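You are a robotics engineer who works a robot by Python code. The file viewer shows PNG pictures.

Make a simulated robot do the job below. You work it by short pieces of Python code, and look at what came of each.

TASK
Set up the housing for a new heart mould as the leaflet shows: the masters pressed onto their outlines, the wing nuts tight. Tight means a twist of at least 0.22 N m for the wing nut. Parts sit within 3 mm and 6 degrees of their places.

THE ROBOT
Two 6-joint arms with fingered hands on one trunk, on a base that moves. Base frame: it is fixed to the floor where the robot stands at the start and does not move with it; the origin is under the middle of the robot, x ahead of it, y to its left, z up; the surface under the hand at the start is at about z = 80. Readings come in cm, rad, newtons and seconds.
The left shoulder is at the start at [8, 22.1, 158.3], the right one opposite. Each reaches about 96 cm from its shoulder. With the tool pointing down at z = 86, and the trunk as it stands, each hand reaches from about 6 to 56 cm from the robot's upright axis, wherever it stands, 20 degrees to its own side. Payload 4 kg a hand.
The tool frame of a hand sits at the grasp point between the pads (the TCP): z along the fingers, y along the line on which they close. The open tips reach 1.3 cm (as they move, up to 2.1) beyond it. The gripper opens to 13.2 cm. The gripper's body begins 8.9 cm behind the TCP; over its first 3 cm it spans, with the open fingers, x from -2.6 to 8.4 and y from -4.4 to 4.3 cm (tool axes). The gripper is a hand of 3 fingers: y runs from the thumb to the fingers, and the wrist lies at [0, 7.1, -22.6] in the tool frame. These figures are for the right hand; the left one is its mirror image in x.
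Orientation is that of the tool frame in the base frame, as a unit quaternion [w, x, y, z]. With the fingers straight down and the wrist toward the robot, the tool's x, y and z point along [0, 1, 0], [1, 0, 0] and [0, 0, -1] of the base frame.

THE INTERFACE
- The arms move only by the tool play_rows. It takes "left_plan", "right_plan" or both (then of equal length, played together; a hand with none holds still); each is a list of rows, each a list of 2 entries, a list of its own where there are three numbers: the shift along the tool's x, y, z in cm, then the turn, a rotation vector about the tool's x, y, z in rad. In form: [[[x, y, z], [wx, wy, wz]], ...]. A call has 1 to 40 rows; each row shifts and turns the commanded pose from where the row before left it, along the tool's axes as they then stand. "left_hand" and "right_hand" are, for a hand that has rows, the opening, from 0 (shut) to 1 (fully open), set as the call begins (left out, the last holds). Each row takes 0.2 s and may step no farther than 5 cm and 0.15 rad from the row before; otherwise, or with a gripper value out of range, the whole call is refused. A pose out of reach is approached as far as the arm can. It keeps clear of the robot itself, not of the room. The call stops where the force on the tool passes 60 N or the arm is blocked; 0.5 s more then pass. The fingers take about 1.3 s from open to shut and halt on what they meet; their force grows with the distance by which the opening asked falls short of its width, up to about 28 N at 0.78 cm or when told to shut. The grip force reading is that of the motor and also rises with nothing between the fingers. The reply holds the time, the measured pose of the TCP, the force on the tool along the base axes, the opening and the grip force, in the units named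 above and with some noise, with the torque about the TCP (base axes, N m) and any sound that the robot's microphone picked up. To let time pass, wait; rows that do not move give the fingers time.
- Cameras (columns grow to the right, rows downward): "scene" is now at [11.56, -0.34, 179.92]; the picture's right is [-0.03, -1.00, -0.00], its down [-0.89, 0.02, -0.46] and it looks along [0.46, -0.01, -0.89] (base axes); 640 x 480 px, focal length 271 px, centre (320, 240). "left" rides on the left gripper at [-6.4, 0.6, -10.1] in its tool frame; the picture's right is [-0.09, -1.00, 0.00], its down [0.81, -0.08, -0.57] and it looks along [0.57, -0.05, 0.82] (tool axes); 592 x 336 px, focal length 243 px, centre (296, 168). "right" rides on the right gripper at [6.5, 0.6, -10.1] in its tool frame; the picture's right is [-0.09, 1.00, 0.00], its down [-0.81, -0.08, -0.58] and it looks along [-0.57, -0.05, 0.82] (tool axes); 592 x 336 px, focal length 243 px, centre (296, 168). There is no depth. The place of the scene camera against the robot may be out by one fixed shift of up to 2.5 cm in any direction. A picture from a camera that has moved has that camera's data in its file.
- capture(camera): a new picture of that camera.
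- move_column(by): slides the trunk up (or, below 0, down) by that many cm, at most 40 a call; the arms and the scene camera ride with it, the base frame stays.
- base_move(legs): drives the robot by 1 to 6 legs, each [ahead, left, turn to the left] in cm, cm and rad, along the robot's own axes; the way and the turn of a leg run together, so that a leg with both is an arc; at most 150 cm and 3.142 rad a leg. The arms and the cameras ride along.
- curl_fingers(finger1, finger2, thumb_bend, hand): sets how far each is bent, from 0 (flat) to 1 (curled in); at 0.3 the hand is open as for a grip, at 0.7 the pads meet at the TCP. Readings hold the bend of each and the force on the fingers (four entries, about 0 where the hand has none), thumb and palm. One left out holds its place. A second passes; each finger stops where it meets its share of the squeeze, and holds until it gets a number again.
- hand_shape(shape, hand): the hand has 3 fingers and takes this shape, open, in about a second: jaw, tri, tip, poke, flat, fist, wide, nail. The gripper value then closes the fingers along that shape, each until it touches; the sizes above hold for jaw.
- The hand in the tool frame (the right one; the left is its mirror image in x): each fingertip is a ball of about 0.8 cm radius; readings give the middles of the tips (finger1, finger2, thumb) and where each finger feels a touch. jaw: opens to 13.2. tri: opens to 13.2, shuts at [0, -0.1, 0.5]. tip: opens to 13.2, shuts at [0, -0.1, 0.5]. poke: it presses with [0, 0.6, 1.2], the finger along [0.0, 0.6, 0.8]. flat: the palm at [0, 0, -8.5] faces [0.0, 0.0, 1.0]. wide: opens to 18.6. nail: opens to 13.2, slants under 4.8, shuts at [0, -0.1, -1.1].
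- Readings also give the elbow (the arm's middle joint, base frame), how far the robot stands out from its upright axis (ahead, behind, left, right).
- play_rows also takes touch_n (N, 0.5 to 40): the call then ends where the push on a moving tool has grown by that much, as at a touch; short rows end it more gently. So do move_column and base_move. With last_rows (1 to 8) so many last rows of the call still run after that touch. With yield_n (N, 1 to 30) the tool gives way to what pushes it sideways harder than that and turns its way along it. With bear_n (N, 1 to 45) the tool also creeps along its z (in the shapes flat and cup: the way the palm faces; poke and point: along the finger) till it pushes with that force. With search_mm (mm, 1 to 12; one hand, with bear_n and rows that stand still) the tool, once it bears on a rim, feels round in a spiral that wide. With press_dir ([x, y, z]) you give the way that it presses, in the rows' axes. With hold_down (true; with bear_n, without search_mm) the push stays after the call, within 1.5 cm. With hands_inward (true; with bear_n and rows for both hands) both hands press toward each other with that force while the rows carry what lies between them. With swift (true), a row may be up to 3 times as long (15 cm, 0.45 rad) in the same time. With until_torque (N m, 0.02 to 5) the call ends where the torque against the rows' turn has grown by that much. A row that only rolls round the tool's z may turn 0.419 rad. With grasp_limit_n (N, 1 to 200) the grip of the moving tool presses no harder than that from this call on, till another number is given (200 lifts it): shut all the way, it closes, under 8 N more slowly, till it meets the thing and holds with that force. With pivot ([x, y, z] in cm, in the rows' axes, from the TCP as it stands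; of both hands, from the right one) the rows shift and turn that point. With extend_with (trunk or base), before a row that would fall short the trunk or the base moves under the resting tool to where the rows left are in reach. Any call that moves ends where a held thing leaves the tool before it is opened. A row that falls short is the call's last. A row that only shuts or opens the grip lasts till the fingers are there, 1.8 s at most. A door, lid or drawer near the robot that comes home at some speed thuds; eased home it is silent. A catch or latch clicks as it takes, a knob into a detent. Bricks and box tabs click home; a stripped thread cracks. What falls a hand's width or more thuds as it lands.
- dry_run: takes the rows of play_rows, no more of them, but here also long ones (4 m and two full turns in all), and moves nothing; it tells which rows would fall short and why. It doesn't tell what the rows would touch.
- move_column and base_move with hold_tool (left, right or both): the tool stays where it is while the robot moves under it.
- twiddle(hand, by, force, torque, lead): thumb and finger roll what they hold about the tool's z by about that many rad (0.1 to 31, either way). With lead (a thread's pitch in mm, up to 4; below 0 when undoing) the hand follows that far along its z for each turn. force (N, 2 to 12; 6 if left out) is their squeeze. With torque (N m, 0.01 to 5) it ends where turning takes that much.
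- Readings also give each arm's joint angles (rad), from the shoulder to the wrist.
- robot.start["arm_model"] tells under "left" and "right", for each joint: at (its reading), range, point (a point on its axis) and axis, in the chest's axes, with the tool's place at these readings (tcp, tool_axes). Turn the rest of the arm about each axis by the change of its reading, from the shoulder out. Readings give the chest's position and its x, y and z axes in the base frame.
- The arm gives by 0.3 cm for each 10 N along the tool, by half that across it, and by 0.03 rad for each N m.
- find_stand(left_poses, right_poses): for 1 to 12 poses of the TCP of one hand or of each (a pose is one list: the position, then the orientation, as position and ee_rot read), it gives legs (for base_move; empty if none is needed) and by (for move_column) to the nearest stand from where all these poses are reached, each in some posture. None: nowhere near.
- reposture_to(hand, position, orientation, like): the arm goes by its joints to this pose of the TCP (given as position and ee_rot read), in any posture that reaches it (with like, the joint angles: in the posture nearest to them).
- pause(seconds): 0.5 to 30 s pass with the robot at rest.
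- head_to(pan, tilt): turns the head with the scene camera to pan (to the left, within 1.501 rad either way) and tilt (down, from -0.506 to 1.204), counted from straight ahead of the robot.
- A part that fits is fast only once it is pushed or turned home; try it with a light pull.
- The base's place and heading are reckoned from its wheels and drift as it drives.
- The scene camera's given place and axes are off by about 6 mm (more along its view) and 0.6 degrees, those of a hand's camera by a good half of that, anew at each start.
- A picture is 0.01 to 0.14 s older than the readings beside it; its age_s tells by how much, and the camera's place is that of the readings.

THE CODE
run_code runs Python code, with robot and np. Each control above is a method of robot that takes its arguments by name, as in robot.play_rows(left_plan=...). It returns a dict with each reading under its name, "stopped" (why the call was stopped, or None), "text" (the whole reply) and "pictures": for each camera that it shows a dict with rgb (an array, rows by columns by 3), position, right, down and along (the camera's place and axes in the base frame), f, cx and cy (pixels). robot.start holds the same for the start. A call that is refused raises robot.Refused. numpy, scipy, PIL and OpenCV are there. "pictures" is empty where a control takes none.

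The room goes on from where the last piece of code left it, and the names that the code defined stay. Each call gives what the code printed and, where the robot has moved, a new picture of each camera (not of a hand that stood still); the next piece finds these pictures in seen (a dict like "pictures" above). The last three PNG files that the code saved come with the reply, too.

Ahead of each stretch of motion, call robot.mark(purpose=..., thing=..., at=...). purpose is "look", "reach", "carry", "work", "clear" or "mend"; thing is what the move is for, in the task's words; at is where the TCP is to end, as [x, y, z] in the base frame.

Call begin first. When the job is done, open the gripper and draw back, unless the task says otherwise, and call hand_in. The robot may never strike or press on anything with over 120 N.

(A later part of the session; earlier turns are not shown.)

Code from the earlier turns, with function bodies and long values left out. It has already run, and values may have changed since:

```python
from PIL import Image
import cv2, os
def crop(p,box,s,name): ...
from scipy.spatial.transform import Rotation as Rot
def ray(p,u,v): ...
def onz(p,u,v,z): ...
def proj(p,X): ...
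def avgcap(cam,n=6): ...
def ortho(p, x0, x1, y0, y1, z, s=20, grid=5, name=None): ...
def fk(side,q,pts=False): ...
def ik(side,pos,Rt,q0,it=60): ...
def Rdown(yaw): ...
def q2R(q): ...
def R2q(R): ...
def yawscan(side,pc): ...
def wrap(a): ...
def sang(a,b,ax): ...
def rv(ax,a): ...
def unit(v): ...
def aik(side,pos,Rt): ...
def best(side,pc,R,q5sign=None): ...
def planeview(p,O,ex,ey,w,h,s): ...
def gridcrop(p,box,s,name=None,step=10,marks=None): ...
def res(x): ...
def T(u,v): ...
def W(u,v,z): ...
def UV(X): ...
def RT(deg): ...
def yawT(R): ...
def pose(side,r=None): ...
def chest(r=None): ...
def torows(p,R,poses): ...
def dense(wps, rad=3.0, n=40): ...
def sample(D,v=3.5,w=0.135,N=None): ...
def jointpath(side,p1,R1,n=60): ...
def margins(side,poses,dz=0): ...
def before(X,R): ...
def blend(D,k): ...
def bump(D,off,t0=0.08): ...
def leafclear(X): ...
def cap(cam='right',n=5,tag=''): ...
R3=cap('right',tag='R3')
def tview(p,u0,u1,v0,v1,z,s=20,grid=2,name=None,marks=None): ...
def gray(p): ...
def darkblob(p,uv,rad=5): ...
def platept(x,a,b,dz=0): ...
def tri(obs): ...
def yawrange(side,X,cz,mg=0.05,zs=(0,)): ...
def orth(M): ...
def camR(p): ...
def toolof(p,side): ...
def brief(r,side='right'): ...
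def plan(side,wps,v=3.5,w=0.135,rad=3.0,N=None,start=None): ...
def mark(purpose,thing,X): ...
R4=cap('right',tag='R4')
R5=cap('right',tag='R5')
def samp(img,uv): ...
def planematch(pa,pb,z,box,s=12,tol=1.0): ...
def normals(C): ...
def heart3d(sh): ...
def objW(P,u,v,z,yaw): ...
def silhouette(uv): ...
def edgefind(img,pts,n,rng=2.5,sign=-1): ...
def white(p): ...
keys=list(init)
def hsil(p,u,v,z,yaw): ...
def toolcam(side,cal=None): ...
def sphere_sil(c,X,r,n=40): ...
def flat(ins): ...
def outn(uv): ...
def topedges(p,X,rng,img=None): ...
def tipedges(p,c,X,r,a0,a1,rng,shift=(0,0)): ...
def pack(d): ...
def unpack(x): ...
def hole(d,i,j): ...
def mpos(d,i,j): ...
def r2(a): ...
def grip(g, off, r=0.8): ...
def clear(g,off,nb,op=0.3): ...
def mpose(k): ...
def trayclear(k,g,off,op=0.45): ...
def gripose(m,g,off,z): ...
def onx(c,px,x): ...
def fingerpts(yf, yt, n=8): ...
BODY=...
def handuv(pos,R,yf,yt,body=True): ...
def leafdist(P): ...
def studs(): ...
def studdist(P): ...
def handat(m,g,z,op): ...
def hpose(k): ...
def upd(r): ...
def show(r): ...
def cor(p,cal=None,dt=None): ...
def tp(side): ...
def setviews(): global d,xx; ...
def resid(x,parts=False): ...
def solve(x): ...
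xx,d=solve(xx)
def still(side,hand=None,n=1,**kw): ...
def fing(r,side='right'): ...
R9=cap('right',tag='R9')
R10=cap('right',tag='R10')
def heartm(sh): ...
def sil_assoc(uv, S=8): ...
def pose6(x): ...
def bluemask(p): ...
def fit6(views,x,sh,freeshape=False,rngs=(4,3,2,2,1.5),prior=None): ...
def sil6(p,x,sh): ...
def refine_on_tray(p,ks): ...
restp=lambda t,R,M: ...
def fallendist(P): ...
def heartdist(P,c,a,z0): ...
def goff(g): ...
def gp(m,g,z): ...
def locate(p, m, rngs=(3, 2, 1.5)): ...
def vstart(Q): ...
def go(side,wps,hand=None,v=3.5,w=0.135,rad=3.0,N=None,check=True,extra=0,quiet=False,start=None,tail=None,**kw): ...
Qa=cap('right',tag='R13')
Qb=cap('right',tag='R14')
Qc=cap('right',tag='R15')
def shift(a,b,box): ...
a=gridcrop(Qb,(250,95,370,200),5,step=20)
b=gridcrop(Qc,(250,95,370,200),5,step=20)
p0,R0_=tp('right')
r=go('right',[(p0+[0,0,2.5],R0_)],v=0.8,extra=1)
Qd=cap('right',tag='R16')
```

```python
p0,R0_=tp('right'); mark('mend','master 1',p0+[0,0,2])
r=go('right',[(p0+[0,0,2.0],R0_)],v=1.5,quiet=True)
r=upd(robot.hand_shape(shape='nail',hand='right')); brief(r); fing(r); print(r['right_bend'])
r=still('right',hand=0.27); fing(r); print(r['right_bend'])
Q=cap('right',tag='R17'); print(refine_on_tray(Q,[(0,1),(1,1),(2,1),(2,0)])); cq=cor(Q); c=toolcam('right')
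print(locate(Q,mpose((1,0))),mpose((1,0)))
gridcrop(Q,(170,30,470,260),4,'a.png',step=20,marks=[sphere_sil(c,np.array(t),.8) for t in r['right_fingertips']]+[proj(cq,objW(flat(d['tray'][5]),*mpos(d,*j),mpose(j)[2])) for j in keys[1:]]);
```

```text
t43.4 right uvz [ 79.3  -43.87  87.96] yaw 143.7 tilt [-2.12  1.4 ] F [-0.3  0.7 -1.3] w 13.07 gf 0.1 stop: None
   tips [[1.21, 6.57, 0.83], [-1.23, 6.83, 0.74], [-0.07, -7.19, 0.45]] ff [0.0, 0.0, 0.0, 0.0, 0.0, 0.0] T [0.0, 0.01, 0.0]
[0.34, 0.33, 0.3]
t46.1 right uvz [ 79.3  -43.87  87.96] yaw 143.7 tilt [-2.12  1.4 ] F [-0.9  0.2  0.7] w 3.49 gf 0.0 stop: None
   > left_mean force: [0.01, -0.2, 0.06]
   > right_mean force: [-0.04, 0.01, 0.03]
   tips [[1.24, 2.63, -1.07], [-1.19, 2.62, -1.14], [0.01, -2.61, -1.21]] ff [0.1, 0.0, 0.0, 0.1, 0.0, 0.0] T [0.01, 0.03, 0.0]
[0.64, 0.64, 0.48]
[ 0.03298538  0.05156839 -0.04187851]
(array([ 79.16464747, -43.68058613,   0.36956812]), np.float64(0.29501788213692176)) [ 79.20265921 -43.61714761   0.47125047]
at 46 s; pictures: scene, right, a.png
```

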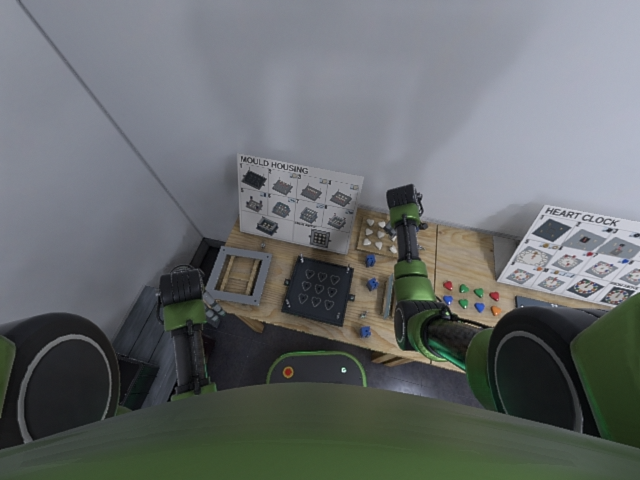

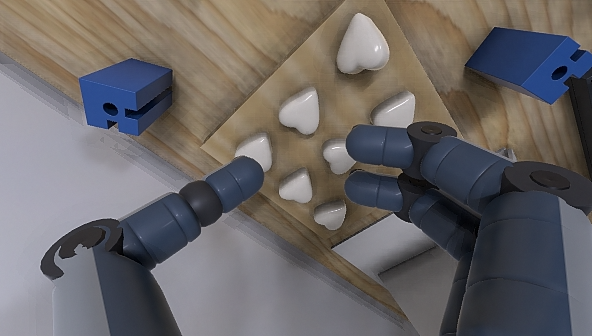

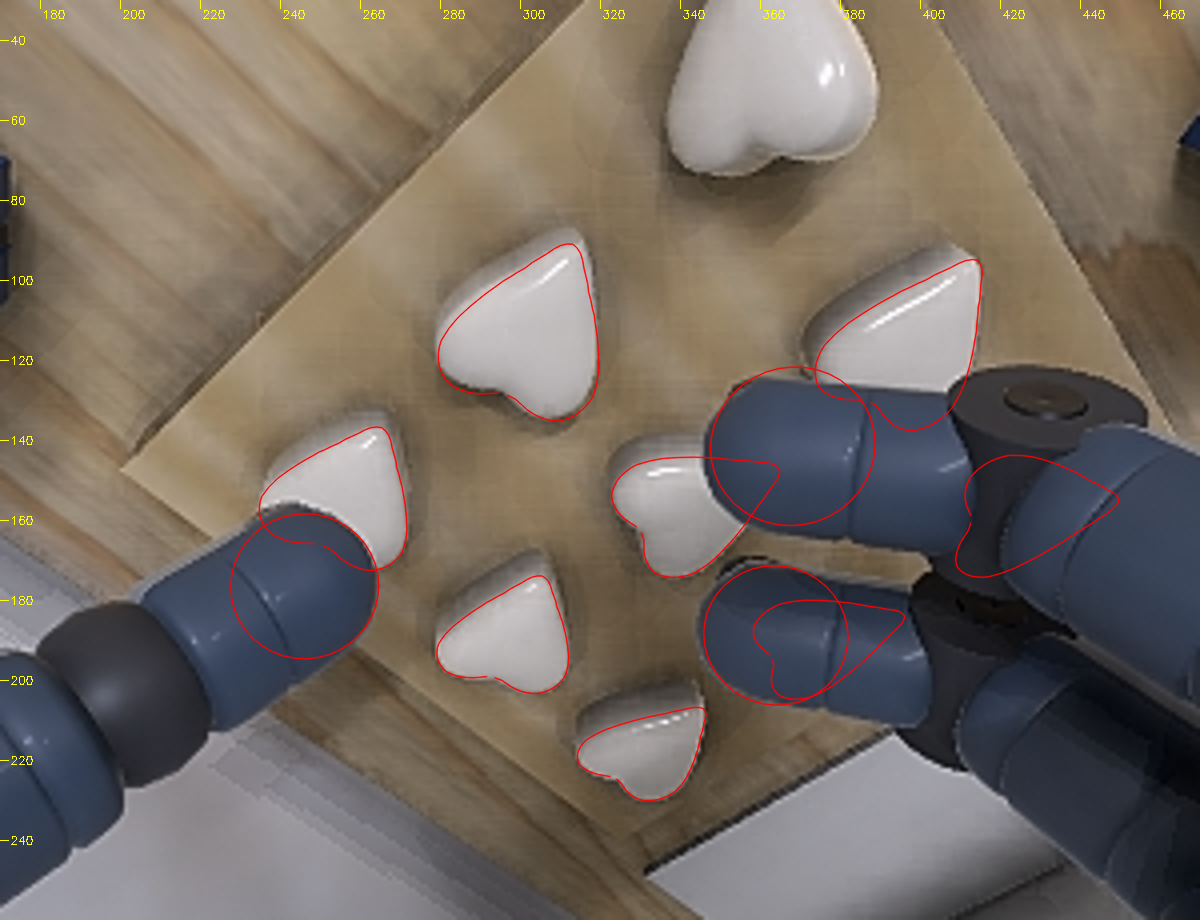

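```python
c=toolcam('right')
for nm,px,xs in [('f1 distal hub',(431.5,130),(2.1,2.2)),('f2 distal hub',(419,181),(-0.3,-0.2)),('f1 2nd hub',(549,180),(2.3,2.4)),('thumb 2nd hub',(83,244),(1.1,1.2)),('thumb distal ball',(201.5,203),(0,)),('f2 nail end',(349.5,175),(-0.9,-1.2)),('f2 nail mid',(360,170),(-0.9,))]:
    print(nm,[onx(c,px,x).round(2) for x in xs])
print('tip shape, R7 thumb nail',onx(c,(236,142),.3).round(2),'R8',onx(c,(255,142),.3).round(2))
a=gridcrop(Q,(335,155,385,205),10); b=gridcrop(Q,(215,145,265,195),10)
a2=gridcrop(R9,(300,140,350,190),10); b2=gridcrop(R9,(255,125,305,175),10)
Image.fromarray(np.vstack([np.hstack([b,a]),np.hstack([b2,a2])])).save('a.png')
```

```text
f1 distal hub [array([ 2.1 ,  4.52, -2.08]), array([ 2.2 ,  4.42, -2.26])]
f2 distal hub [array([-0.3 ,  4.63, -1.91]), array([-0.2 ,  4.57, -2.03])]
f1 2nd hub [array([ 2.3 ,  5.71, -5.31]), array([ 2.4 ,  5.57, -5.42])]
thumb 2nd hub [array([ 1.1 , -6.35, -5.42]), array([ 1.2 , -6.23, -5.5 ])]
thumb distal ball [array([ 0.  , -4.14, -2.76])]
f2 nail end [array([-0.9 ,  2.09, -0.4 ]), array([-1.2 ,  2.17, -0.01])]
f2 nail mid [array([-0.9 ,  2.66, -0.06])]
tip shape, R7 thumb nail [ 0.3  -3.6   1.57] R8 [ 0.3  -2.55  1.41]
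at 46 s; pictures: a.png
```

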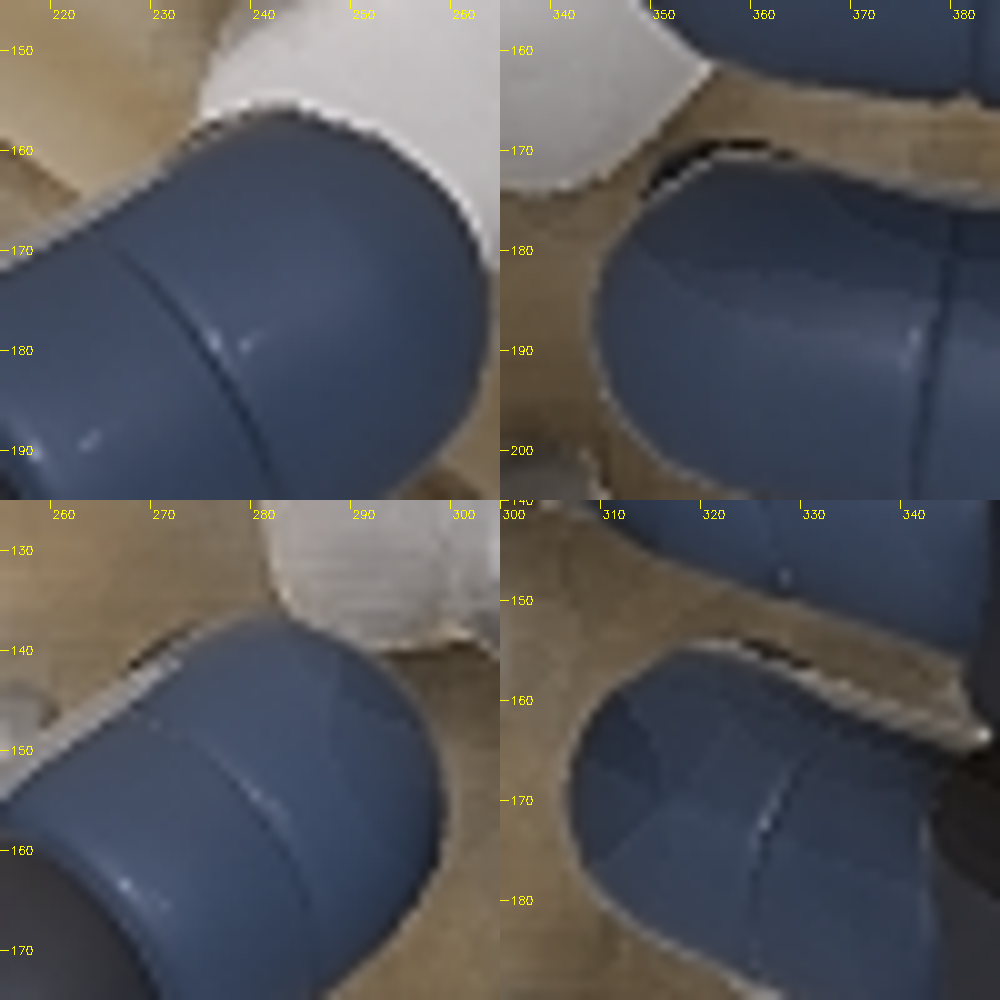

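```python
R17=Q
c3,c4,c5,c10,c17=[cor(p) for p in (R3,R4,R5,R10,R17)]
def bl(p,px,r=4):
    g=p['rgb'][...,2]; q=dict(p); q['rgb']=np.stack([g,g,g],-1); return darkblob(q,px,r)
A=tri([(c4,bl(R4,(158.5,46.5),6)),(c5,bl(R5,(95,69),8)),(c10,bl(R10,(74,129),9)),(c17,bl(R17,(111,108),9))]); print('A',UV(A[0]).round(2),A[1])
B=tri([(c4,bl(R4,(387.7,98),5)),(c5,bl(R5,(425,138),6)),(c3,(153,144))]); print('B',UV(B[0]).round(2),B[1])
C_=tri([(c4,bl(R4,(472,39.5),6)),(c5,bl(R5,(557,59),8)),(c3,bl(R3,(167,68.5),6))]); print('C',UV(C_[0]).round(2),C_[1])
ims=[]
for X,ps in ((A[0],(c5,c17)),(B[0],(c4,c5)),(C_[0],(c3,c4))):
    u,v,z=UV(X); ims.append(np.vstack([tview(p,u-2.5,u+2.5,v-2.5,v+2.5,z,s=70,grid=1)[:349,:349] for p in ps]))
Image.fromarray(np.hstack(ims)).save('a.png')
```

```text
A [ 86.05 -51.61  84.91] [array([-0.1, -0.1]), array([-0.1, -0.3]), array([-0. ,  0.2]), array([0.3, 0.2])]
B [ 67.15 -37.18  84.93] [array([ 0. , -0.2]), array([ 0.1, -0.3]), array([0.2, 0.4])]
C [ 58.67 -39.39  84.97] [array([-0.1,  0.1]), array([-0.2,  0.3]), array([-0.2, -0.3])]
at 46 s; pictures: a.png
```

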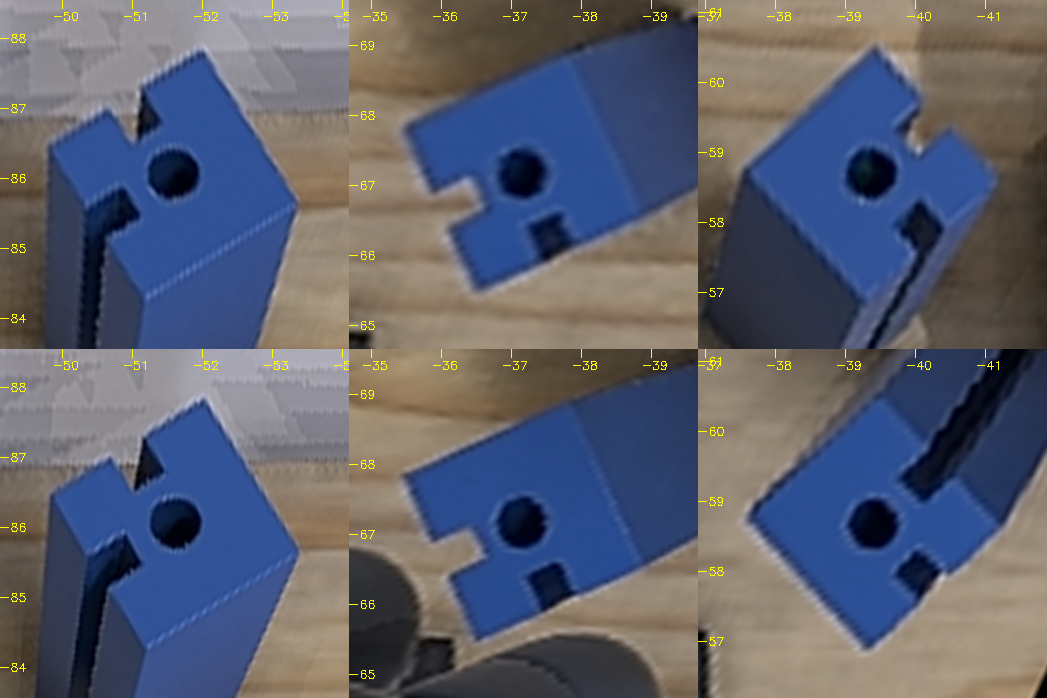

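```python
def curl(f1=None,f2=None,th=None,side='right'):
    a={k:float(v) for k,v in dict(finger1=f1,finger2=f2,thumb_bend=th).items() if v is not None}
    r=upd(robot.curl_fingers(hand=side,**a)); brief(r,side); fing(r,side); print('   bend',r[side+'_bend']); return r
r=curl(0.73,0.73,0.47)
Q=cap('right',tag='R18'); c=toolcam('right')
gridcrop(Q,(100,60,560,300),2.6,'a.png',step=20,marks=[sphere_sil(c,np.array(t),.8) for t in r['right_fingertips']]);
```

```text
t47.5 right uvz [ 79.3  -43.87  87.96] yaw 143.7 tilt [-2.12  1.4 ] F [-0.6  0.2 -0.1] w 3.36 gf 0.1 stop: None
   > left_mean force: [0.07, -0.07, -0.02]
   > right_mean force: [-0.04, -0.18, 0.05]
   tips [[1.26, 1.93, -0.71], [-1.18, 2.03, -0.65], [-0.04, -2.7, -0.56]] ff [0.1, 0.0, 0.0, 0.0, 0.1, 0.0] T [0.01, -0.02, 0.03]
   bend [0.67, 0.67, 0.48]
at 47 s; pictures: scene, a.png
```

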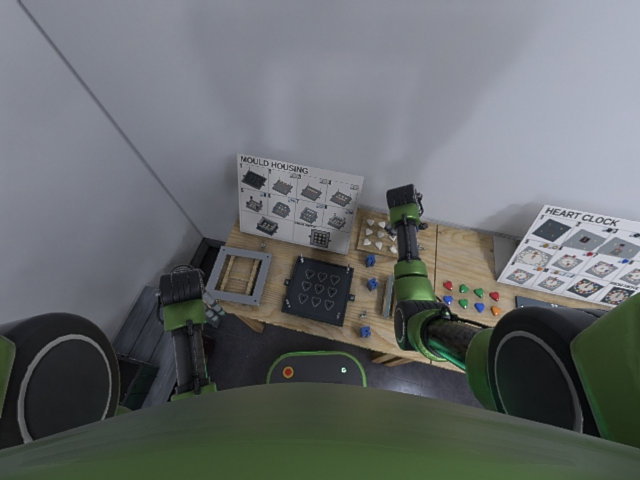

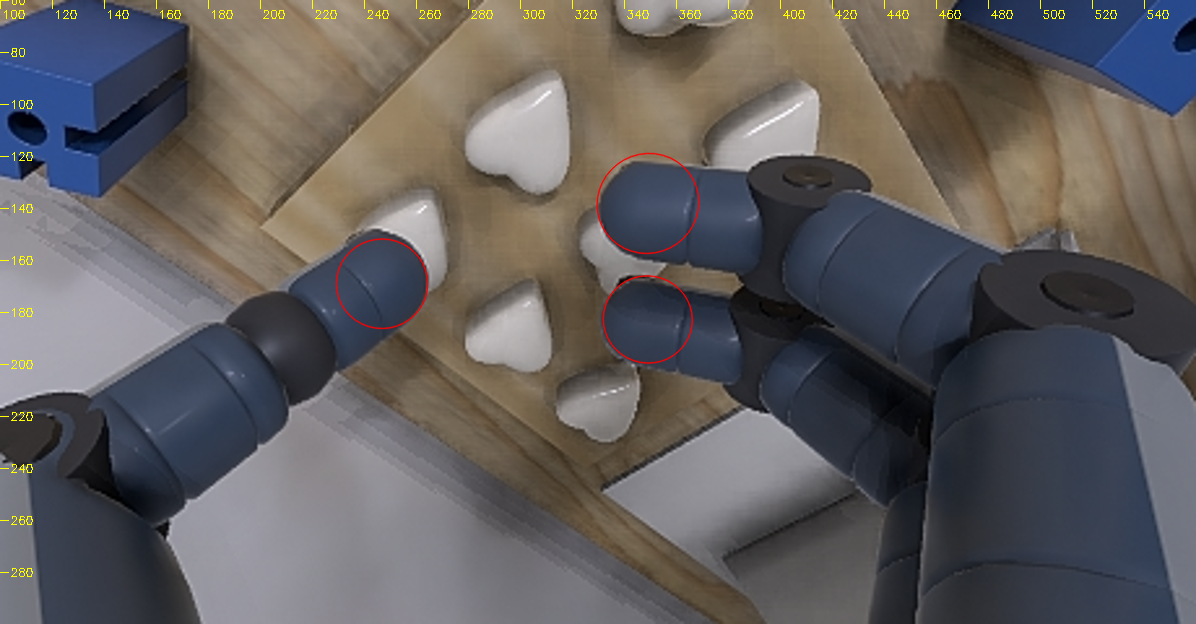

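```python
r=upd(robot.pause(seconds=1.0)); fing(r); print(r['right_bend'],r['right_shape'],r['right_width'])
Q=cap('right',tag='R18'); c=toolcam('right')
gridcrop(Q,(100,60,560,300),2.6,'a.png',step=20,marks=[sphere_sil(c,np.array(t),.8) for t in r['right_fingertips']]);
```

```text
tips [[1.15, 1.5, -0.39], [-1.13, 1.53, -0.38], [-0.07, -3.57, 0.12]] ff [0.0, 0.0, 0.1, 0.0, 0.0, 0.0] T [-0.04, 0.01, -0.01]
[0.7, 0.7, 0.48] fingers 3.7
at 48 s; pictures: scene, right, a.png
```

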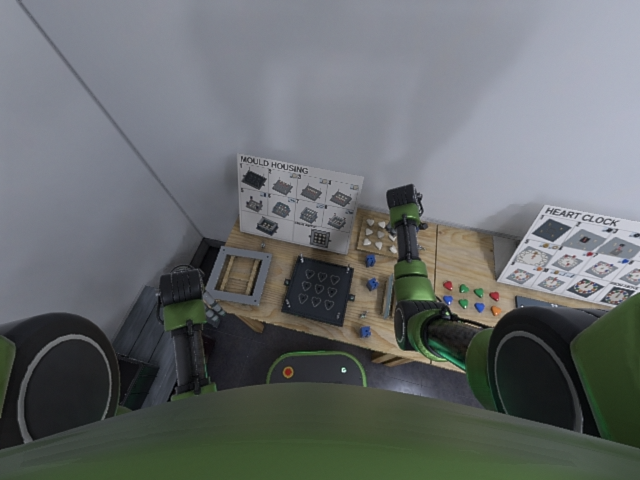

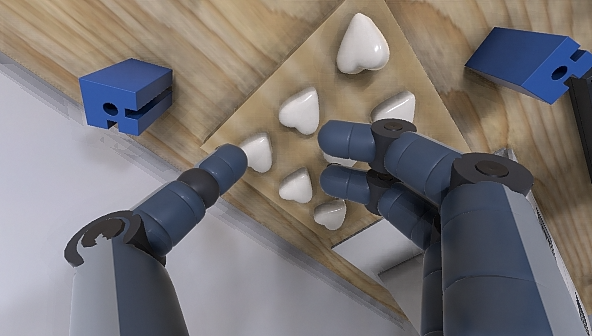

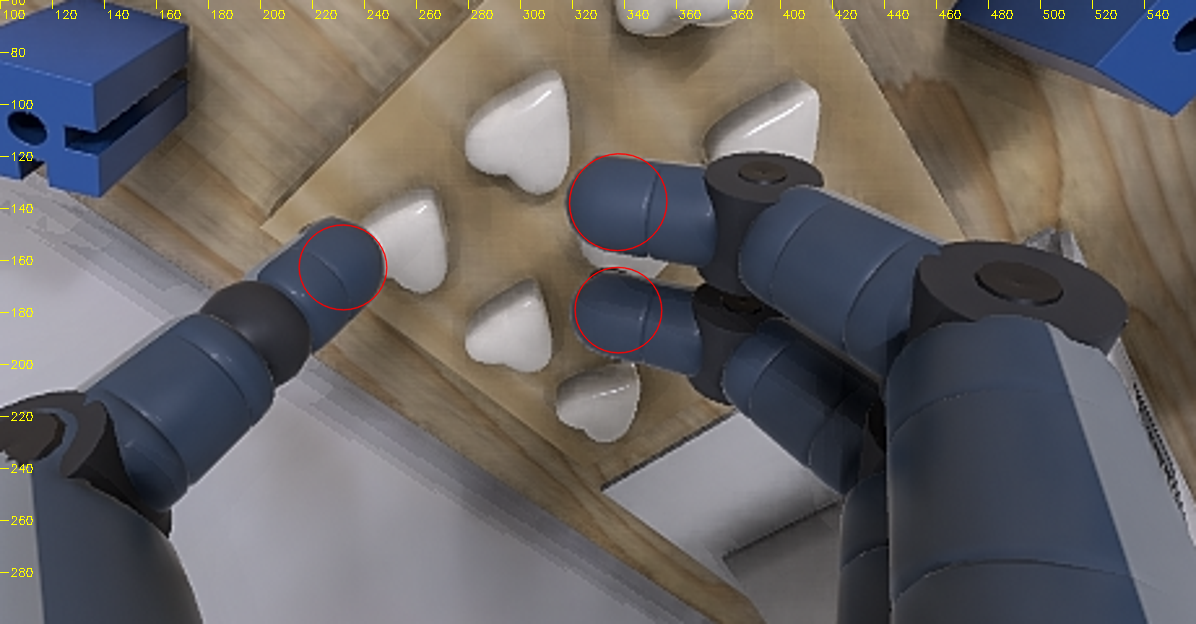

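```python
r=still('right',n=4,grasp_limit_n=8); fing(r); print(r['right_bend'],r['right_shape'],r['right_width'])
Q=cap('right',tag='R18'); c=toolcam('right')
gridcrop(Q,(100,60,560,300),2.6,'a.png',step=20,marks=[sphere_sil(c,np.array(t),.8) for t in r['right_fingertips']]);
```

```text
t49.9 right uvz [ 79.3  -43.87  87.96] yaw 143.7 tilt [-2.12  1.4 ] F [-0.7  0.2  0.6] w 3.76 gf 0.0 stop: None
   > left_mean force: [-0.03, 0.08, -0.08]
   > right_mean force: [0.02, 0.06, 0.0]
   tips [[1.19, 0.46, -0.05], [-1.16, 0.48, -0.11], [-0.01, -4.63, 0.37]] ff [0.0, 0.0, 0.0, 0.0, 0.1, 0.1] T [-0.01, 0.0, 0.0]
[0.73, 0.73, 0.47] fingers 3.76
at 50 s; pictures: scene, a.png
```

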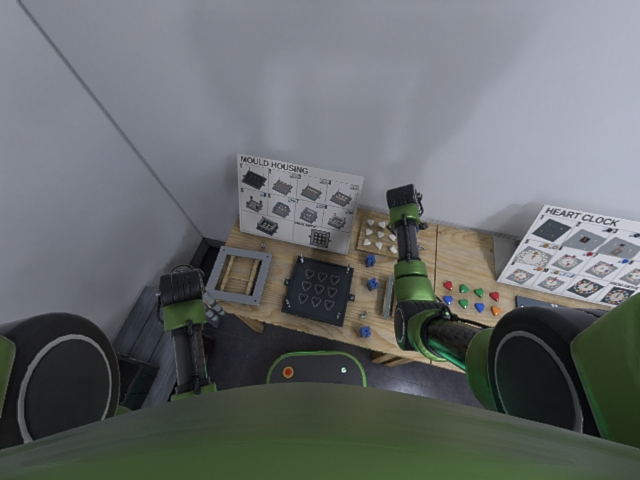

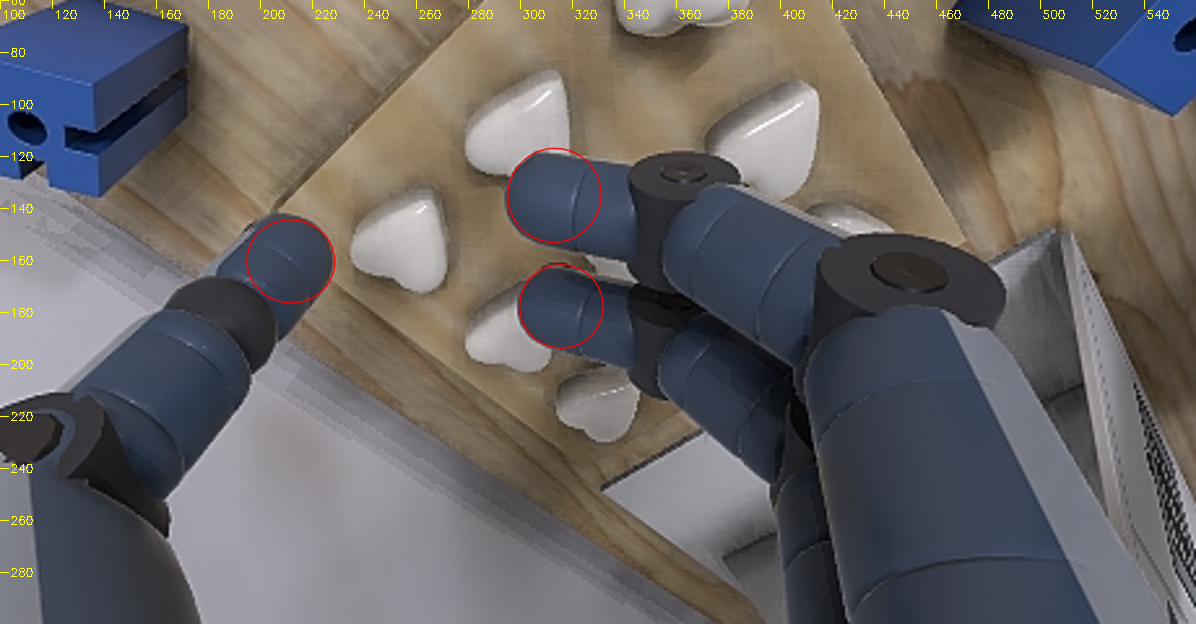

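```python
c=toolcam('right')
for nm,px,xs in [('f1 distal hub',(363,126.5),(2.1,2.2)),('f2 distal hub',(355.5,175.5),(-0.3,-0.2)),('f1 2nd hub',(450,164),(2.3,2.4)),('thumb distal ball',(185,185),(0,))]:
    print(nm,[onx(c,px,x).round(2) for x in xs])
r=curl(0.765,0.765,0.51)
Q=cap('right',tag='R19')
gridcrop(Q,(100,60,560,300),2.6,'a.png',step=20,marks=[sphere_sil(c,np.array(t),.8) for t in r['right_fingertips']]);
```

```text
f1 distal hub [array([ 2.1 ,  2.31, -1.4 ]), array([ 2.2 ,  2.26, -1.6 ])]
f2 distal hub [array([-0.3 ,  2.18, -1.26]), array([-0.2 ,  2.15, -1.39])]
f1 2nd hub [array([ 2.3 ,  3.93, -4.42]), array([ 2.4 ,  3.83, -4.55])]
thumb distal ball [array([ 0.  , -5.29, -1.51])]
t50.8 right uvz [ 79.3  -43.87  87.96] yaw 143.7 tilt [-2.12  1.4 ] F [-0.5 -0.1 -0.3] w 2.53 gf 0.0 stop: None
   > left_mean force: [0.11, 0.18, -0.15]
   > right_mean force: [-0.26, 0.03, 0.27]
   tips [[1.19, -0.28, -0.19], [-1.17, -0.25, -0.19], [0.01, -4.09, 0.49]] ff [0.0, 0.1, 0.0, 0.1, 0.1, 0.0] T [-0.01, -0.05, 0.0]
   bend [0.76, 0.76, 0.51]
at 51 s; pictures: scene, right, a.png
```

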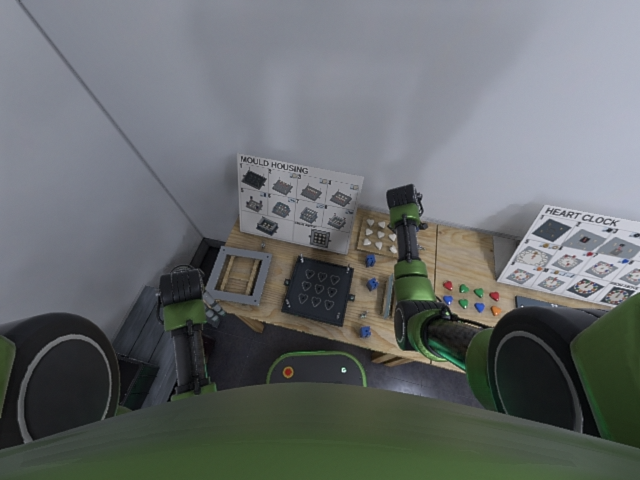

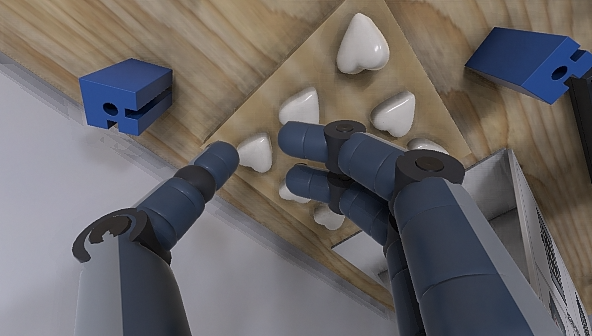

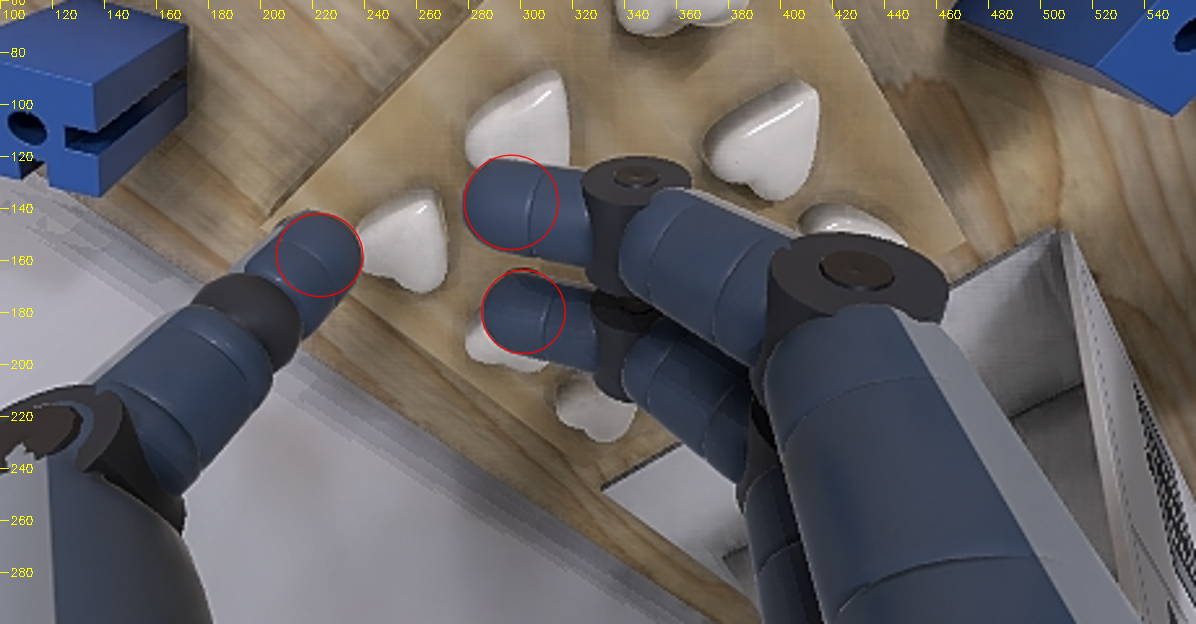

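```python
for nm,px,xs in [('f1 distal hub',(344.5,128.5),(2.1,)),('f2 distal hub',(340,178),(-0.3,)),('f1 2nd hub',(429.5,163.5),(2.3,)),('thumb distal ball',(194,183),(0,)),('thumb 2nd',(110,229),(1.1,))]:
    print(nm,[onx(c,px,x).round(2) for x in xs])
def fingerY(yf,yt,n=8):
    out=[]
    def chain(x,js):
        for a,b in zip(js[:-1],js[1:]):
            for t in np.linspace(0,1,n): out.append([x]+list(np.array(a)*(1-t)+np.array(b)*t))
    for x,y in zip((1.2,-1.2),np.broadcast_to(yf,2)):
        e=y+0.27
        chain(x,[(y,-.19+.17*e,.8),(1.5+e*.95,-1.45+.05*e,.9),(3.3+.8*e,-4.4,1.05),(2.4,-9,1.1),(1.5,-12.5,1.1)])
    e=yt+4.09
    chain(0,[(yt,.45,.8),(-4.8+.8*e,-1.45,.85),(-5.7+.3*e,-4.8,1.15),(-3.5,-9,1.15),(-2,-12.7,1.15)])
    out.append([0,yt-.6,.85,.35])
    return np.array(out)
TAU=np.radians(9); TY=Rot.from_rotvec([TAU,0,0]).as_matrix(); YF=-0.45
def gripY(m,g,z0,gapf=0.05,gapt=0.35,tau=None,off=None,hf=1.05):
    # tool pose, finger y's and thumb y with the finger nails on the surface z0
    off=goff(g) if off is None else off; T_=TY if tau is None else Rot.from_rotvec([tau,0,0]).as_matrix()
    o,ex,ey=grip(g,off); ym=(o[0][0]+o[1][0])/2
    R=RT(g+np.degrees(m[2]))@T_
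    cf=m[:2]+r2(m[2])@(ey*(ym+gapf)-ex*off)
    pos=W(cf[0],cf[1],z0+hf)-R@np.array([0,YF,-.19+.17*(YF+.27)])
    return pos,R,[YF+o[0][0]-ym,YF+o[1][0]-ym],YF-(ym-o[2][0]+gapf+gapt)
def handY(m,g,z0,**kw):
    pos,R,yf,yt=gripY(m,g,z0,**kw); S=np.vstack([fingerY(yf,yt),BODY]); return np.c_[UV(pos+S[:,:3]@R.T),S[:,3]]
POSTS={'A':(86.05,-51.61,np.radians(32)),'B':(67.15,-37.18,np.radians(24)),'C':(58.67,-39.39,np.radians(43))}
def postdist(P):
    out=[]
    for u,v,a in POSTS.values():
        Q_=np.maximum(np.abs((P[:,:2]-[u,v])@r2(a))-1.3,0); out.append((np.sqrt((Q_**2).sum(1)+np.maximum(P[:,2]-84.95,0)**2)-P[:,3]).min())
    return min(out)
m_,e_=locate(R17,mpose((1,0))); d['myaw'][keys.index((1,0))]=m_[2]
P=handY(mpose((1,0)),120,81.45); print(P[[0,7,15,64,71,79]].round(2))
GS=list(range(100,230,5)); print('g     ',' '.join('%4d'%g for g in GS))
def prow(nm,v,lim=.3):
    if min(v)<lim: print('%-6s'%nm,' '.join('%4.1f'%a if a<lim+.15 else '   .' for a in v))
for k in keys[1:]:
    m=mpose(k); print('master',k,'alpha %.0f'%np.degrees(m[2])); Hs=[handY(m,g,81.45) for g in GS]
    for j in keys[1:]:
        if j!=k: prow(str(j),[heartdist(P[P[:,2]<85],mpose(j)[:2],mpose(j)[2],81.45) for P in Hs],.2)
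    prow('fallen',[min(fallendist(P+[0,0,dz,0]) for dz in (0,1)) for P in Hs]); prow('post',[postdist(P) for P in Hs],.5)
    prow('leaf',[min(leafdist(P+[0,0,dz,0]) for dz in (0,2,4)) for P in Hs],.8)
print('PLATE'); Hs=[handY(hpose((1,1)),g,81.6,gapf=.15,gapt=.2) for g in GS]
for j in keys:
    if j!=(1,1) and j[0]>0: prow(str(j),[heartdist(P[P[:,2]<85],hpose(j)[:2],hpose(j)[2],81.6) for P in Hs])
for k in keys: prow('s%d%d'%k,[min(studdist(handY(hpose(k),g,81.6+dz,gapf=.15,gapt=.2)) for dz in (0,2,4)) for g in GS],.6)
```

```text
f1 distal hub [array([ 2.1 ,  1.61, -1.44])]
f2 distal hub [array([-0.3 ,  1.49, -1.36])]
f1 2nd hub [array([ 2.3 ,  3.43, -4.33])]
thumb distal ball [array([ 0.  , -4.93, -1.41])]
thumb 2nd [array([ 1.1 , -5.89, -4.9 ])]
[[ 77.01 -43.4   82.5    0.8 ]
 [ 75.49 -42.17  83.44   0.9 ]
 [ 73.73 -40.75  86.06   1.05]
 [ 81.37 -45.36  82.55   0.8 ]
 [ 81.54 -45.5   84.51   0.85]
 [ 81.47 -45.44  87.89   1.15]]
g       100  105  110  115  120  125  130  135  140  145  150  155  160  165  170  175  180  185  190  195  200  205  210  215  220  225
master (0, 1) alpha 23
(0, 2) -0.5 -0.3 -0.1  0.1  0.3    .    .    .    .    .    .    .    .    .    .    .    .    .    .    .    .    .    .  0.3  0.1 -0.1
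(1, 1)    .    .    .    .    .    .    .    .  0.3  0.1 -0.1 -0.3 -0.5 -0.6 -0.5 -0.2  0.1  0.3    .    .    .    .    .    .    .    .
fallen    .    .    .    .    .    .    .    .    .    .    .    .    .    .    .    .    .    .    .    .  0.2 -0.1 -0.4 -0.6 -0.7 -0.7
post      .    .    .  0.4  0.0 -0.4 -0.6 -0.5 -0.1  0.0 -0.2 -0.4 -0.2  0.1  0.5    .    .    .    .    .    .    .    .    .    .    .
master (0, 2) alpha -33
(0, 1)  0.3  0.1 -0.1 -0.3 -0.5 -0.7 -0.8 -0.7 -0.4 -0.3 -0.1  0.1    .    .    .    .    .    .    .    .    .    .    .    .    .    .
(1, 2)    .    .    .    .    .    .    .    .    .    .    .    .    .    .    .    .    .    .    .  0.2 -0.0 -0.2 -0.5 -0.7 -0.6 -0.5
post      .    .    .    .    .    .    .    .    .    .    .    .    .    .    .    .    .    .    .    .  0.6  0.4  0.2  0.1  0.0 -0.0
leaf   -1.4 -1.4 -1.4 -1.4 -1.4 -1.3 -1.1 -1.1 -1.0 -0.9 -0.7 -0.5 -0.1  0.3  0.7    .    .    .    .    .    .    .    .    .    .    .
master (1, 0) alpha 21
(1, 1) -0.4 -0.2  0.0  0.2    .    .    .    .    .    .    .    .    .    .    .    .    .    .    .    .    .    .    .  0.3  0.0 -0.1
(2, 0)    .    .    .    .    .    .  0.3  0.1 -0.2 -0.4 -0.5 -0.7 -0.5 -0.3 -0.1  0.2    .    .    .    .    .    .    .    .    .    .
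fallen    .    .    .    .    .  0.2 -0.1 -0.4 -0.7 -0.9 -0.8 -0.6 -0.3 -0.1 -0.4 -0.5 -0.5 -0.6 -0.6 -0.5 -0.4 -0.2  0.0  0.2    .    .
master (1, 1) alpha -12
(0, 1)    .    .    .    .    .    .    .    .  0.2 -0.0 -0.2 -0.3 -0.3 -0.4 -0.4 -0.4 -0.4 -0.3 -0.3 -0.2 -0.3 -0.4 -0.5 -0.5 -0.6 -0.6
(1, 0) -0.4 -0.6 -0.7 -0.5 -0.3 -0.2 -0.1  0.1    .    .    .    .    .    .    .    .    .    .    .    .    .    .    .    .    .    .
(1, 2) -0.0 -0.3 -0.4 -0.5 -0.5 -0.4 -0.3 -0.1  0.1  0.2    .    .    .    .    .    .    .    .    .    .    .    .    .    .    .    .
(2, 1)    .    .    .    .    .    .    .    .    .    .    .    .    .  0.2  0.1 -0.1 -0.2 -0.3 -0.2 -0.2 -0.1  0.1  0.3    .    .    .
leaf   -1.8 -1.2 -0.6  0.1  0.8    .    .    .    .    .    .    .    .    .    .    .    .    .    .    .    .    .    .    .    .    .
master (1, 2) alpha -18
(0, 2)    .    .    .    .    .    .    .    .  0.2  0.0 -0.2 -0.4 -0.5 -0.5 -0.4 -0.4 -0.3 -0.3 -0.2 -0.0 -0.1 -0.4 -0.6 -0.7 -0.7 -0.6
(1, 1) -0.1 -0.2 -0.3 -0.4 -0.4 -0.4 -0.2  0.0  0.2    .    .    .    .    .    .    .    .    .    .    .    .    .    .    .    .    .
(2, 2)    .    .    .    .    .    .    .    .    .    .    .    .    .    .    .  0.2  0.0 -0.2 -0.5 -0.6 -0.4 -0.3 -0.1  0.1  0.3    .
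leaf   -3.3 -3.2 -3.2 -2.8 -2.4 -1.8 -1.4 -1.4 -1.4 -1.4 -1.1 -0.6 -0.0  0.5    .    .    .    .    .    .    .    .    .    .    .    .
master (2, 0) alpha 21
(1, 0)    .    .  0.3  0.1 -0.1 -0.3 -0.4 -0.5 -0.6 -0.7 -0.6 -0.4 -0.2 -0.1 -0.2 -0.2 -0.3 -0.3 -0.4 -0.5 -0.5 -0.4 -0.2  0.0  0.2    .
(2, 1) -0.4 -0.3 -0.2 -0.0  0.2    .    .    .    .    .    .    .    .    .    .    .    .    .    .    .    .    .    .    .  0.3  0.1
master (2, 1) alpha 29
(1, 0)    .    .    .    .    .    .    .    .    .    .    .    .    .    .    .    .    .    .    .    .    .  0.3  0.2  0.2    .    .
(1, 1)  0.2 -0.0 -0.2 -0.3 -0.4 -0.5 -0.4 -0.4 -0.4 -0.4 -0.4 -0.2 -0.3 -0.3 -0.3 -0.2 -0.2 -0.2 -0.2 -0.2 -0.1  0.1  0.3    .    .    .
(2, 0)    .    .    .    .    .    .    .    .    .    .    .    .    .    .    .    .    .    .    .    .  0.2  0.1 -0.1 -0.2 -0.3 -0.4
(2, 2) -0.1  0.1  0.3    .    .    .    .    .    .    .    .    .    .    .    .    .    .    .    .    .    .    .  0.2  0.0 -0.2 -0.4
leaf    0.7    .    .    .    .    .    .    .    .    .    .    .    .    .    .    .    .    .    .    .    .    .    .    .    .    .
master (2, 2) alpha 9
(1, 2)    .    .    .  0.3  0.1 -0.2 -0.4 -0.6 -0.6 -0.6 -0.5 -0.4 -0.4 -0.2 -0.1 -0.2 -0.3 -0.4 -0.4 -0.4 -0.4 -0.4 -0.4 -0.3 -0.1  0.2
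(2, 1) -0.1  0.0  0.2    .    .    .    .    .    .    .    .    .    .    .    .    .    .    .    .    .    .    .    .  0.3  0.2 -0.0
leaf   -3.3 -3.3 -3.3 -2.9 -2.5 -1.9 -1.2 -0.9 -0.6 -0.3  0.1  0.6    .    .    .    .    .    .    .    .    .    .    .    .    .    .
PLATE
(1, 0) -0.3 -0.3 -0.1  0.1  0.2  0.4    .    .    .    .    .    .    .    .    .    .    .    .    .    .    .    .    .    .    .  0.4
(1, 2) -0.6 -0.5 -0.5 -0.4 -0.3 -0.1  0.2  0.4    .    .    .    .    .    .    .    .    .    .    .    .    .    .    .    .    .    .
(2, 1)    .    .    .    .    .    .    .    .    .    .    .  0.4  0.2  0.1 -0.1 -0.2 -0.4 -0.2 -0.1  0.1  0.2  0.4    .    .    .    .
s00       .    .    .    .    .    .    .    .    .    .    .    .    .    .    .    .    .    .  0.7  0.3 -0.1 -0.6 -1.0 -1.1 -0.7 -0.2
s02     0.5  0.1 -0.3 -0.7 -1.1 -0.9 -0.4 -0.2 -0.7 -1.1 -1.0 -0.6 -0.1  0.3  0.7    .    .    .    .    .    .    .    .    .    .    .
at 51 s; pictures: none, as the robot has not moved
```

```python
TAU=np.radians(8); TY=Rot.from_rotvec([TAU,0,0]).as_matrix(); YF=-0.5
r=curl(0.776,0.776,0.445)
tips=np.array(r['right_fingertips'])
def preY(m,g,z0,tips,hf=1.05,off=None,bias=None):
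    off=goff(g) if off is None else off
    o,ex,ey=grip(g,off); ym=(o[0][0]+o[1][0])/2; R=RT(g+np.degrees(m[2]))@TY
    fm=np.r_[0,tips[:2,1:].mean(0)]; span=(TY@(fm-tips[2]))[1]; slack=span-(ym-o[2][0]); gapf=0.05+max(0,slack-.4)*.2 if bias is None else bias
    cf=m[:2]+r2(m[2])@(ey*(ym+gapf)-ex*off)
    pos=W(cf[0],cf[1],z0+hf)-R@fm
    print('slack %.2f finger gap %.2f thumb height %.2f'%(slack,gapf,(pos+R@tips[2])[2]-z0),'dy wanted %.2f is %.2f'%(o[0][0]-o[1][0],tips[0,1]-tips[1,1]))
    return pos,R
k=(1,0); g=120; mk=np.r_[m_[:2],m_[2]]
P=preY(mk,g,81.45,tips); print(UV(P[0]))
mark('reach','master 1',P[0])
r=go('right',[(P[0]+[0,0,2.2],P[1])],v=1.5,w=0.08)
Q=cap('right',tag='R20'); print(refine_on_tray(Q,[(2,1),(2,0),(1,1)])); cq=cor(Q); mk,e=locate(Q,mk); print(mk,e,UV(cq['t']))
gridcrop(Q,(180,70,380,220),4,'a.png',step=20,marks=[proj(cq,objW(flat(d['tray'][5]),mk[0],mk[1],d['tray'][2],mk[2]))]+[sphere_sil(c,np.array(t),.8) for t in r['right_fingertips']]);
```

```text
t51.7 right uvz [ 79.3  -43.87  87.96] yaw 143.7 tilt [-2.12  1.4 ] F [0.7 0.1 0. ] w 3.5 gf 0.0 stop: None
   > left_mean force: [0.15, -0.15, -0.04]
   > right_mean force: [-0.05, 0.02, 0.14]
   tips [[1.16, -0.43, -0.42], [-1.23, -0.34, -0.43], [0.06, -5.23, 0.4]] ff [0.0, 0.0, 0.1, 0.0, 0.0, 0.1] T [0.02, 0.0, -0.01]
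   bend [0.77, 0.77, 0.44]
slack 0.74 finger gap 0.12 thumb height 0.91 dy wanted 0.01 is -0.09
[ 77.42818432 -42.2831707   82.02555443]
t53.0 right uvz [ 77.52 -42.2   84.18] yaw 141.0 tilt [ 6.22 -5.19] F [-0.5  0.3  0.3] w 3.48 gf 0.0 stop: None
[-0.01423365  0.06534298 -0.04704194]
[ 79.12953345 -43.66398819   0.37569212] 0.37909609838016284 [ 77.52583198 -42.13055728  84.12820398]
at 53 s; pictures: scene, right, a.png
```

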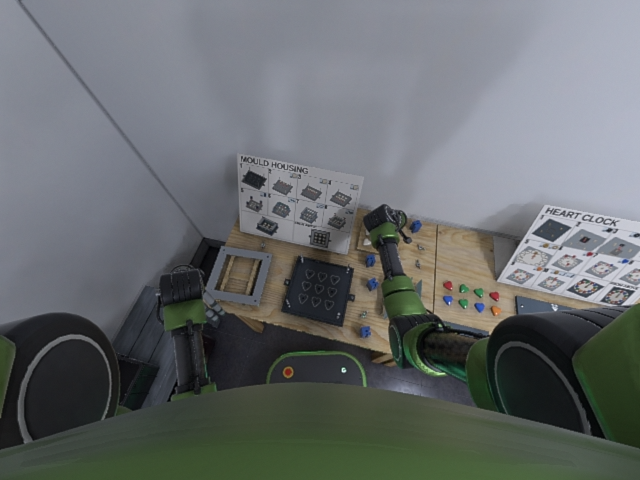

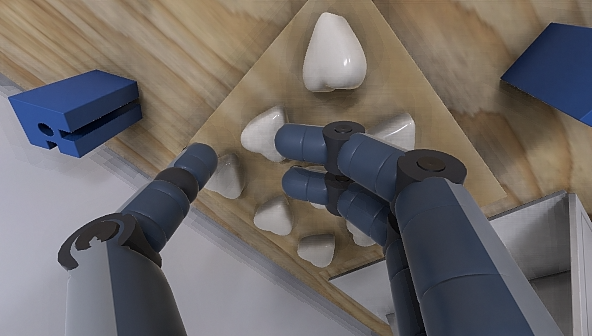

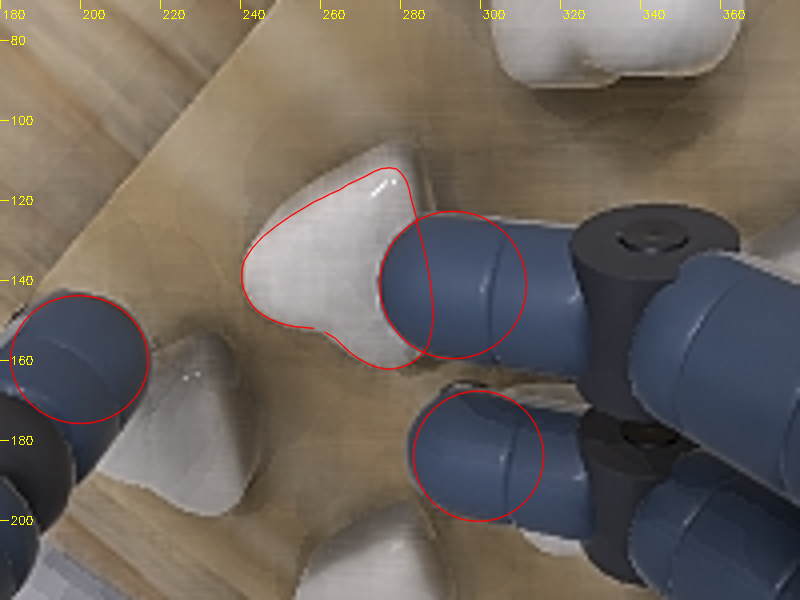

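```python
P=preY(mk,g,81.45,tips)
r=go('right',[(P[0]+[0,0,1.2],P[1]),(P[0]+[0,0,.3],P[1])],v=0.5,rad=0,start=vstart(Q),tail=([0,0,-0.7],0.1),touch_n=3.0); fing(r)
Qa=cap('right',tag='R21'); print(refine_on_tray(Qa,[(2,1),(2,0)])); ca=cor(Qa); print(UV(ca['t']),locate(Qa,mk))
print('ball heights',[(ca['t']+ca['R']@np.array(t))[2].round(2)-81.45 for t in r['right_fingertips']])
r=curl(0.80,0.80,0.53)
Qb=cap('right',tag='R22')
print('ball heights',[(ca['t']+ca['R']@np.array(t))[2].round(2)-81.45 for t in r['right_fingertips']])
a=gridcrop(Qa,(190,100,320,210),4.5,step=20); b=gridcrop(Qb,(190,100,320,210),4.5,step=20)
Image.fromarray(np.hstack([a,b])).save('a.png')
```

```text
slack 0.74 finger gap 0.12 thumb height 0.91 dy wanted 0.01 is -0.09
t55.9 right uvz [ 77.28 -42.43  82.09] yaw 141.5 tilt [ 6.36 -5.21] F [0.5 0.2 0.7] w 3.51 gf 0.5 stop: stopped in row 12 (right hand): the force on the tool changed by as much as was asked; the commanded pose now lies on the row's line, as far along as the tool got
   > right_touch: [-, -, [0.05, -5.04, 1.22]]
   > stopped in row 12 (right hand): the force on the tool changed by as much as was asked; the commanded pose now lies on the row's line, as far along as the tool got
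   tips [[1.16, -0.43, -0.42], [-1.23, -0.34, -0.43], [0.06, -5.23, 0.4]] ff [0.1, 0.0, 0.1, 0.0, 0.5, 0.0] T [0.02, 0.01, 0.0]
[-0.09081234  0.0327441  -0.07775288]
[ 77.19910724 -42.37772822  82.01509042] (array([ 79.12491384, -43.70553915,   0.38944335]), np.float64(0.4902381584875838))
ball heights [np.float64(1.039999999999992), np.float64(1.039999999999992), np.float64(0.9200000000000017)]
t57.1 right uvz [ 77.36 -42.47  82.2 ] yaw 141.6 tilt [ 6.54 -5.34] F [ 0.  -0.3  4. ] w 2.58 gf 7.9 stop: None
   > left_mean force: [0.12, 0.24, 0.21]
   > right_mean force: [0.03, -0.35, 2.73]
   > right_touch: [[0.69, -1.2, -0.03], [-0.7, -1.11, 0.09], [-0.08, -4.14, 0.7]]
   tips [[1.22, -0.65, -0.72], [-1.22, -0.69, -0.76], [0.05, -4.41, 0.38]] ff [4.2, 3.0, 0.0, 0.0, 9.8, 0.0] T [-0.07, -0.18, -0.01]
   bend [0.79, 0.79, 0.48]
ball heights [np.float64(1.3699999999999903), np.float64(1.4099999999999966), np.float64(0.8199999999999932)]
at 57 s; pictures: scene, right, a.png
```

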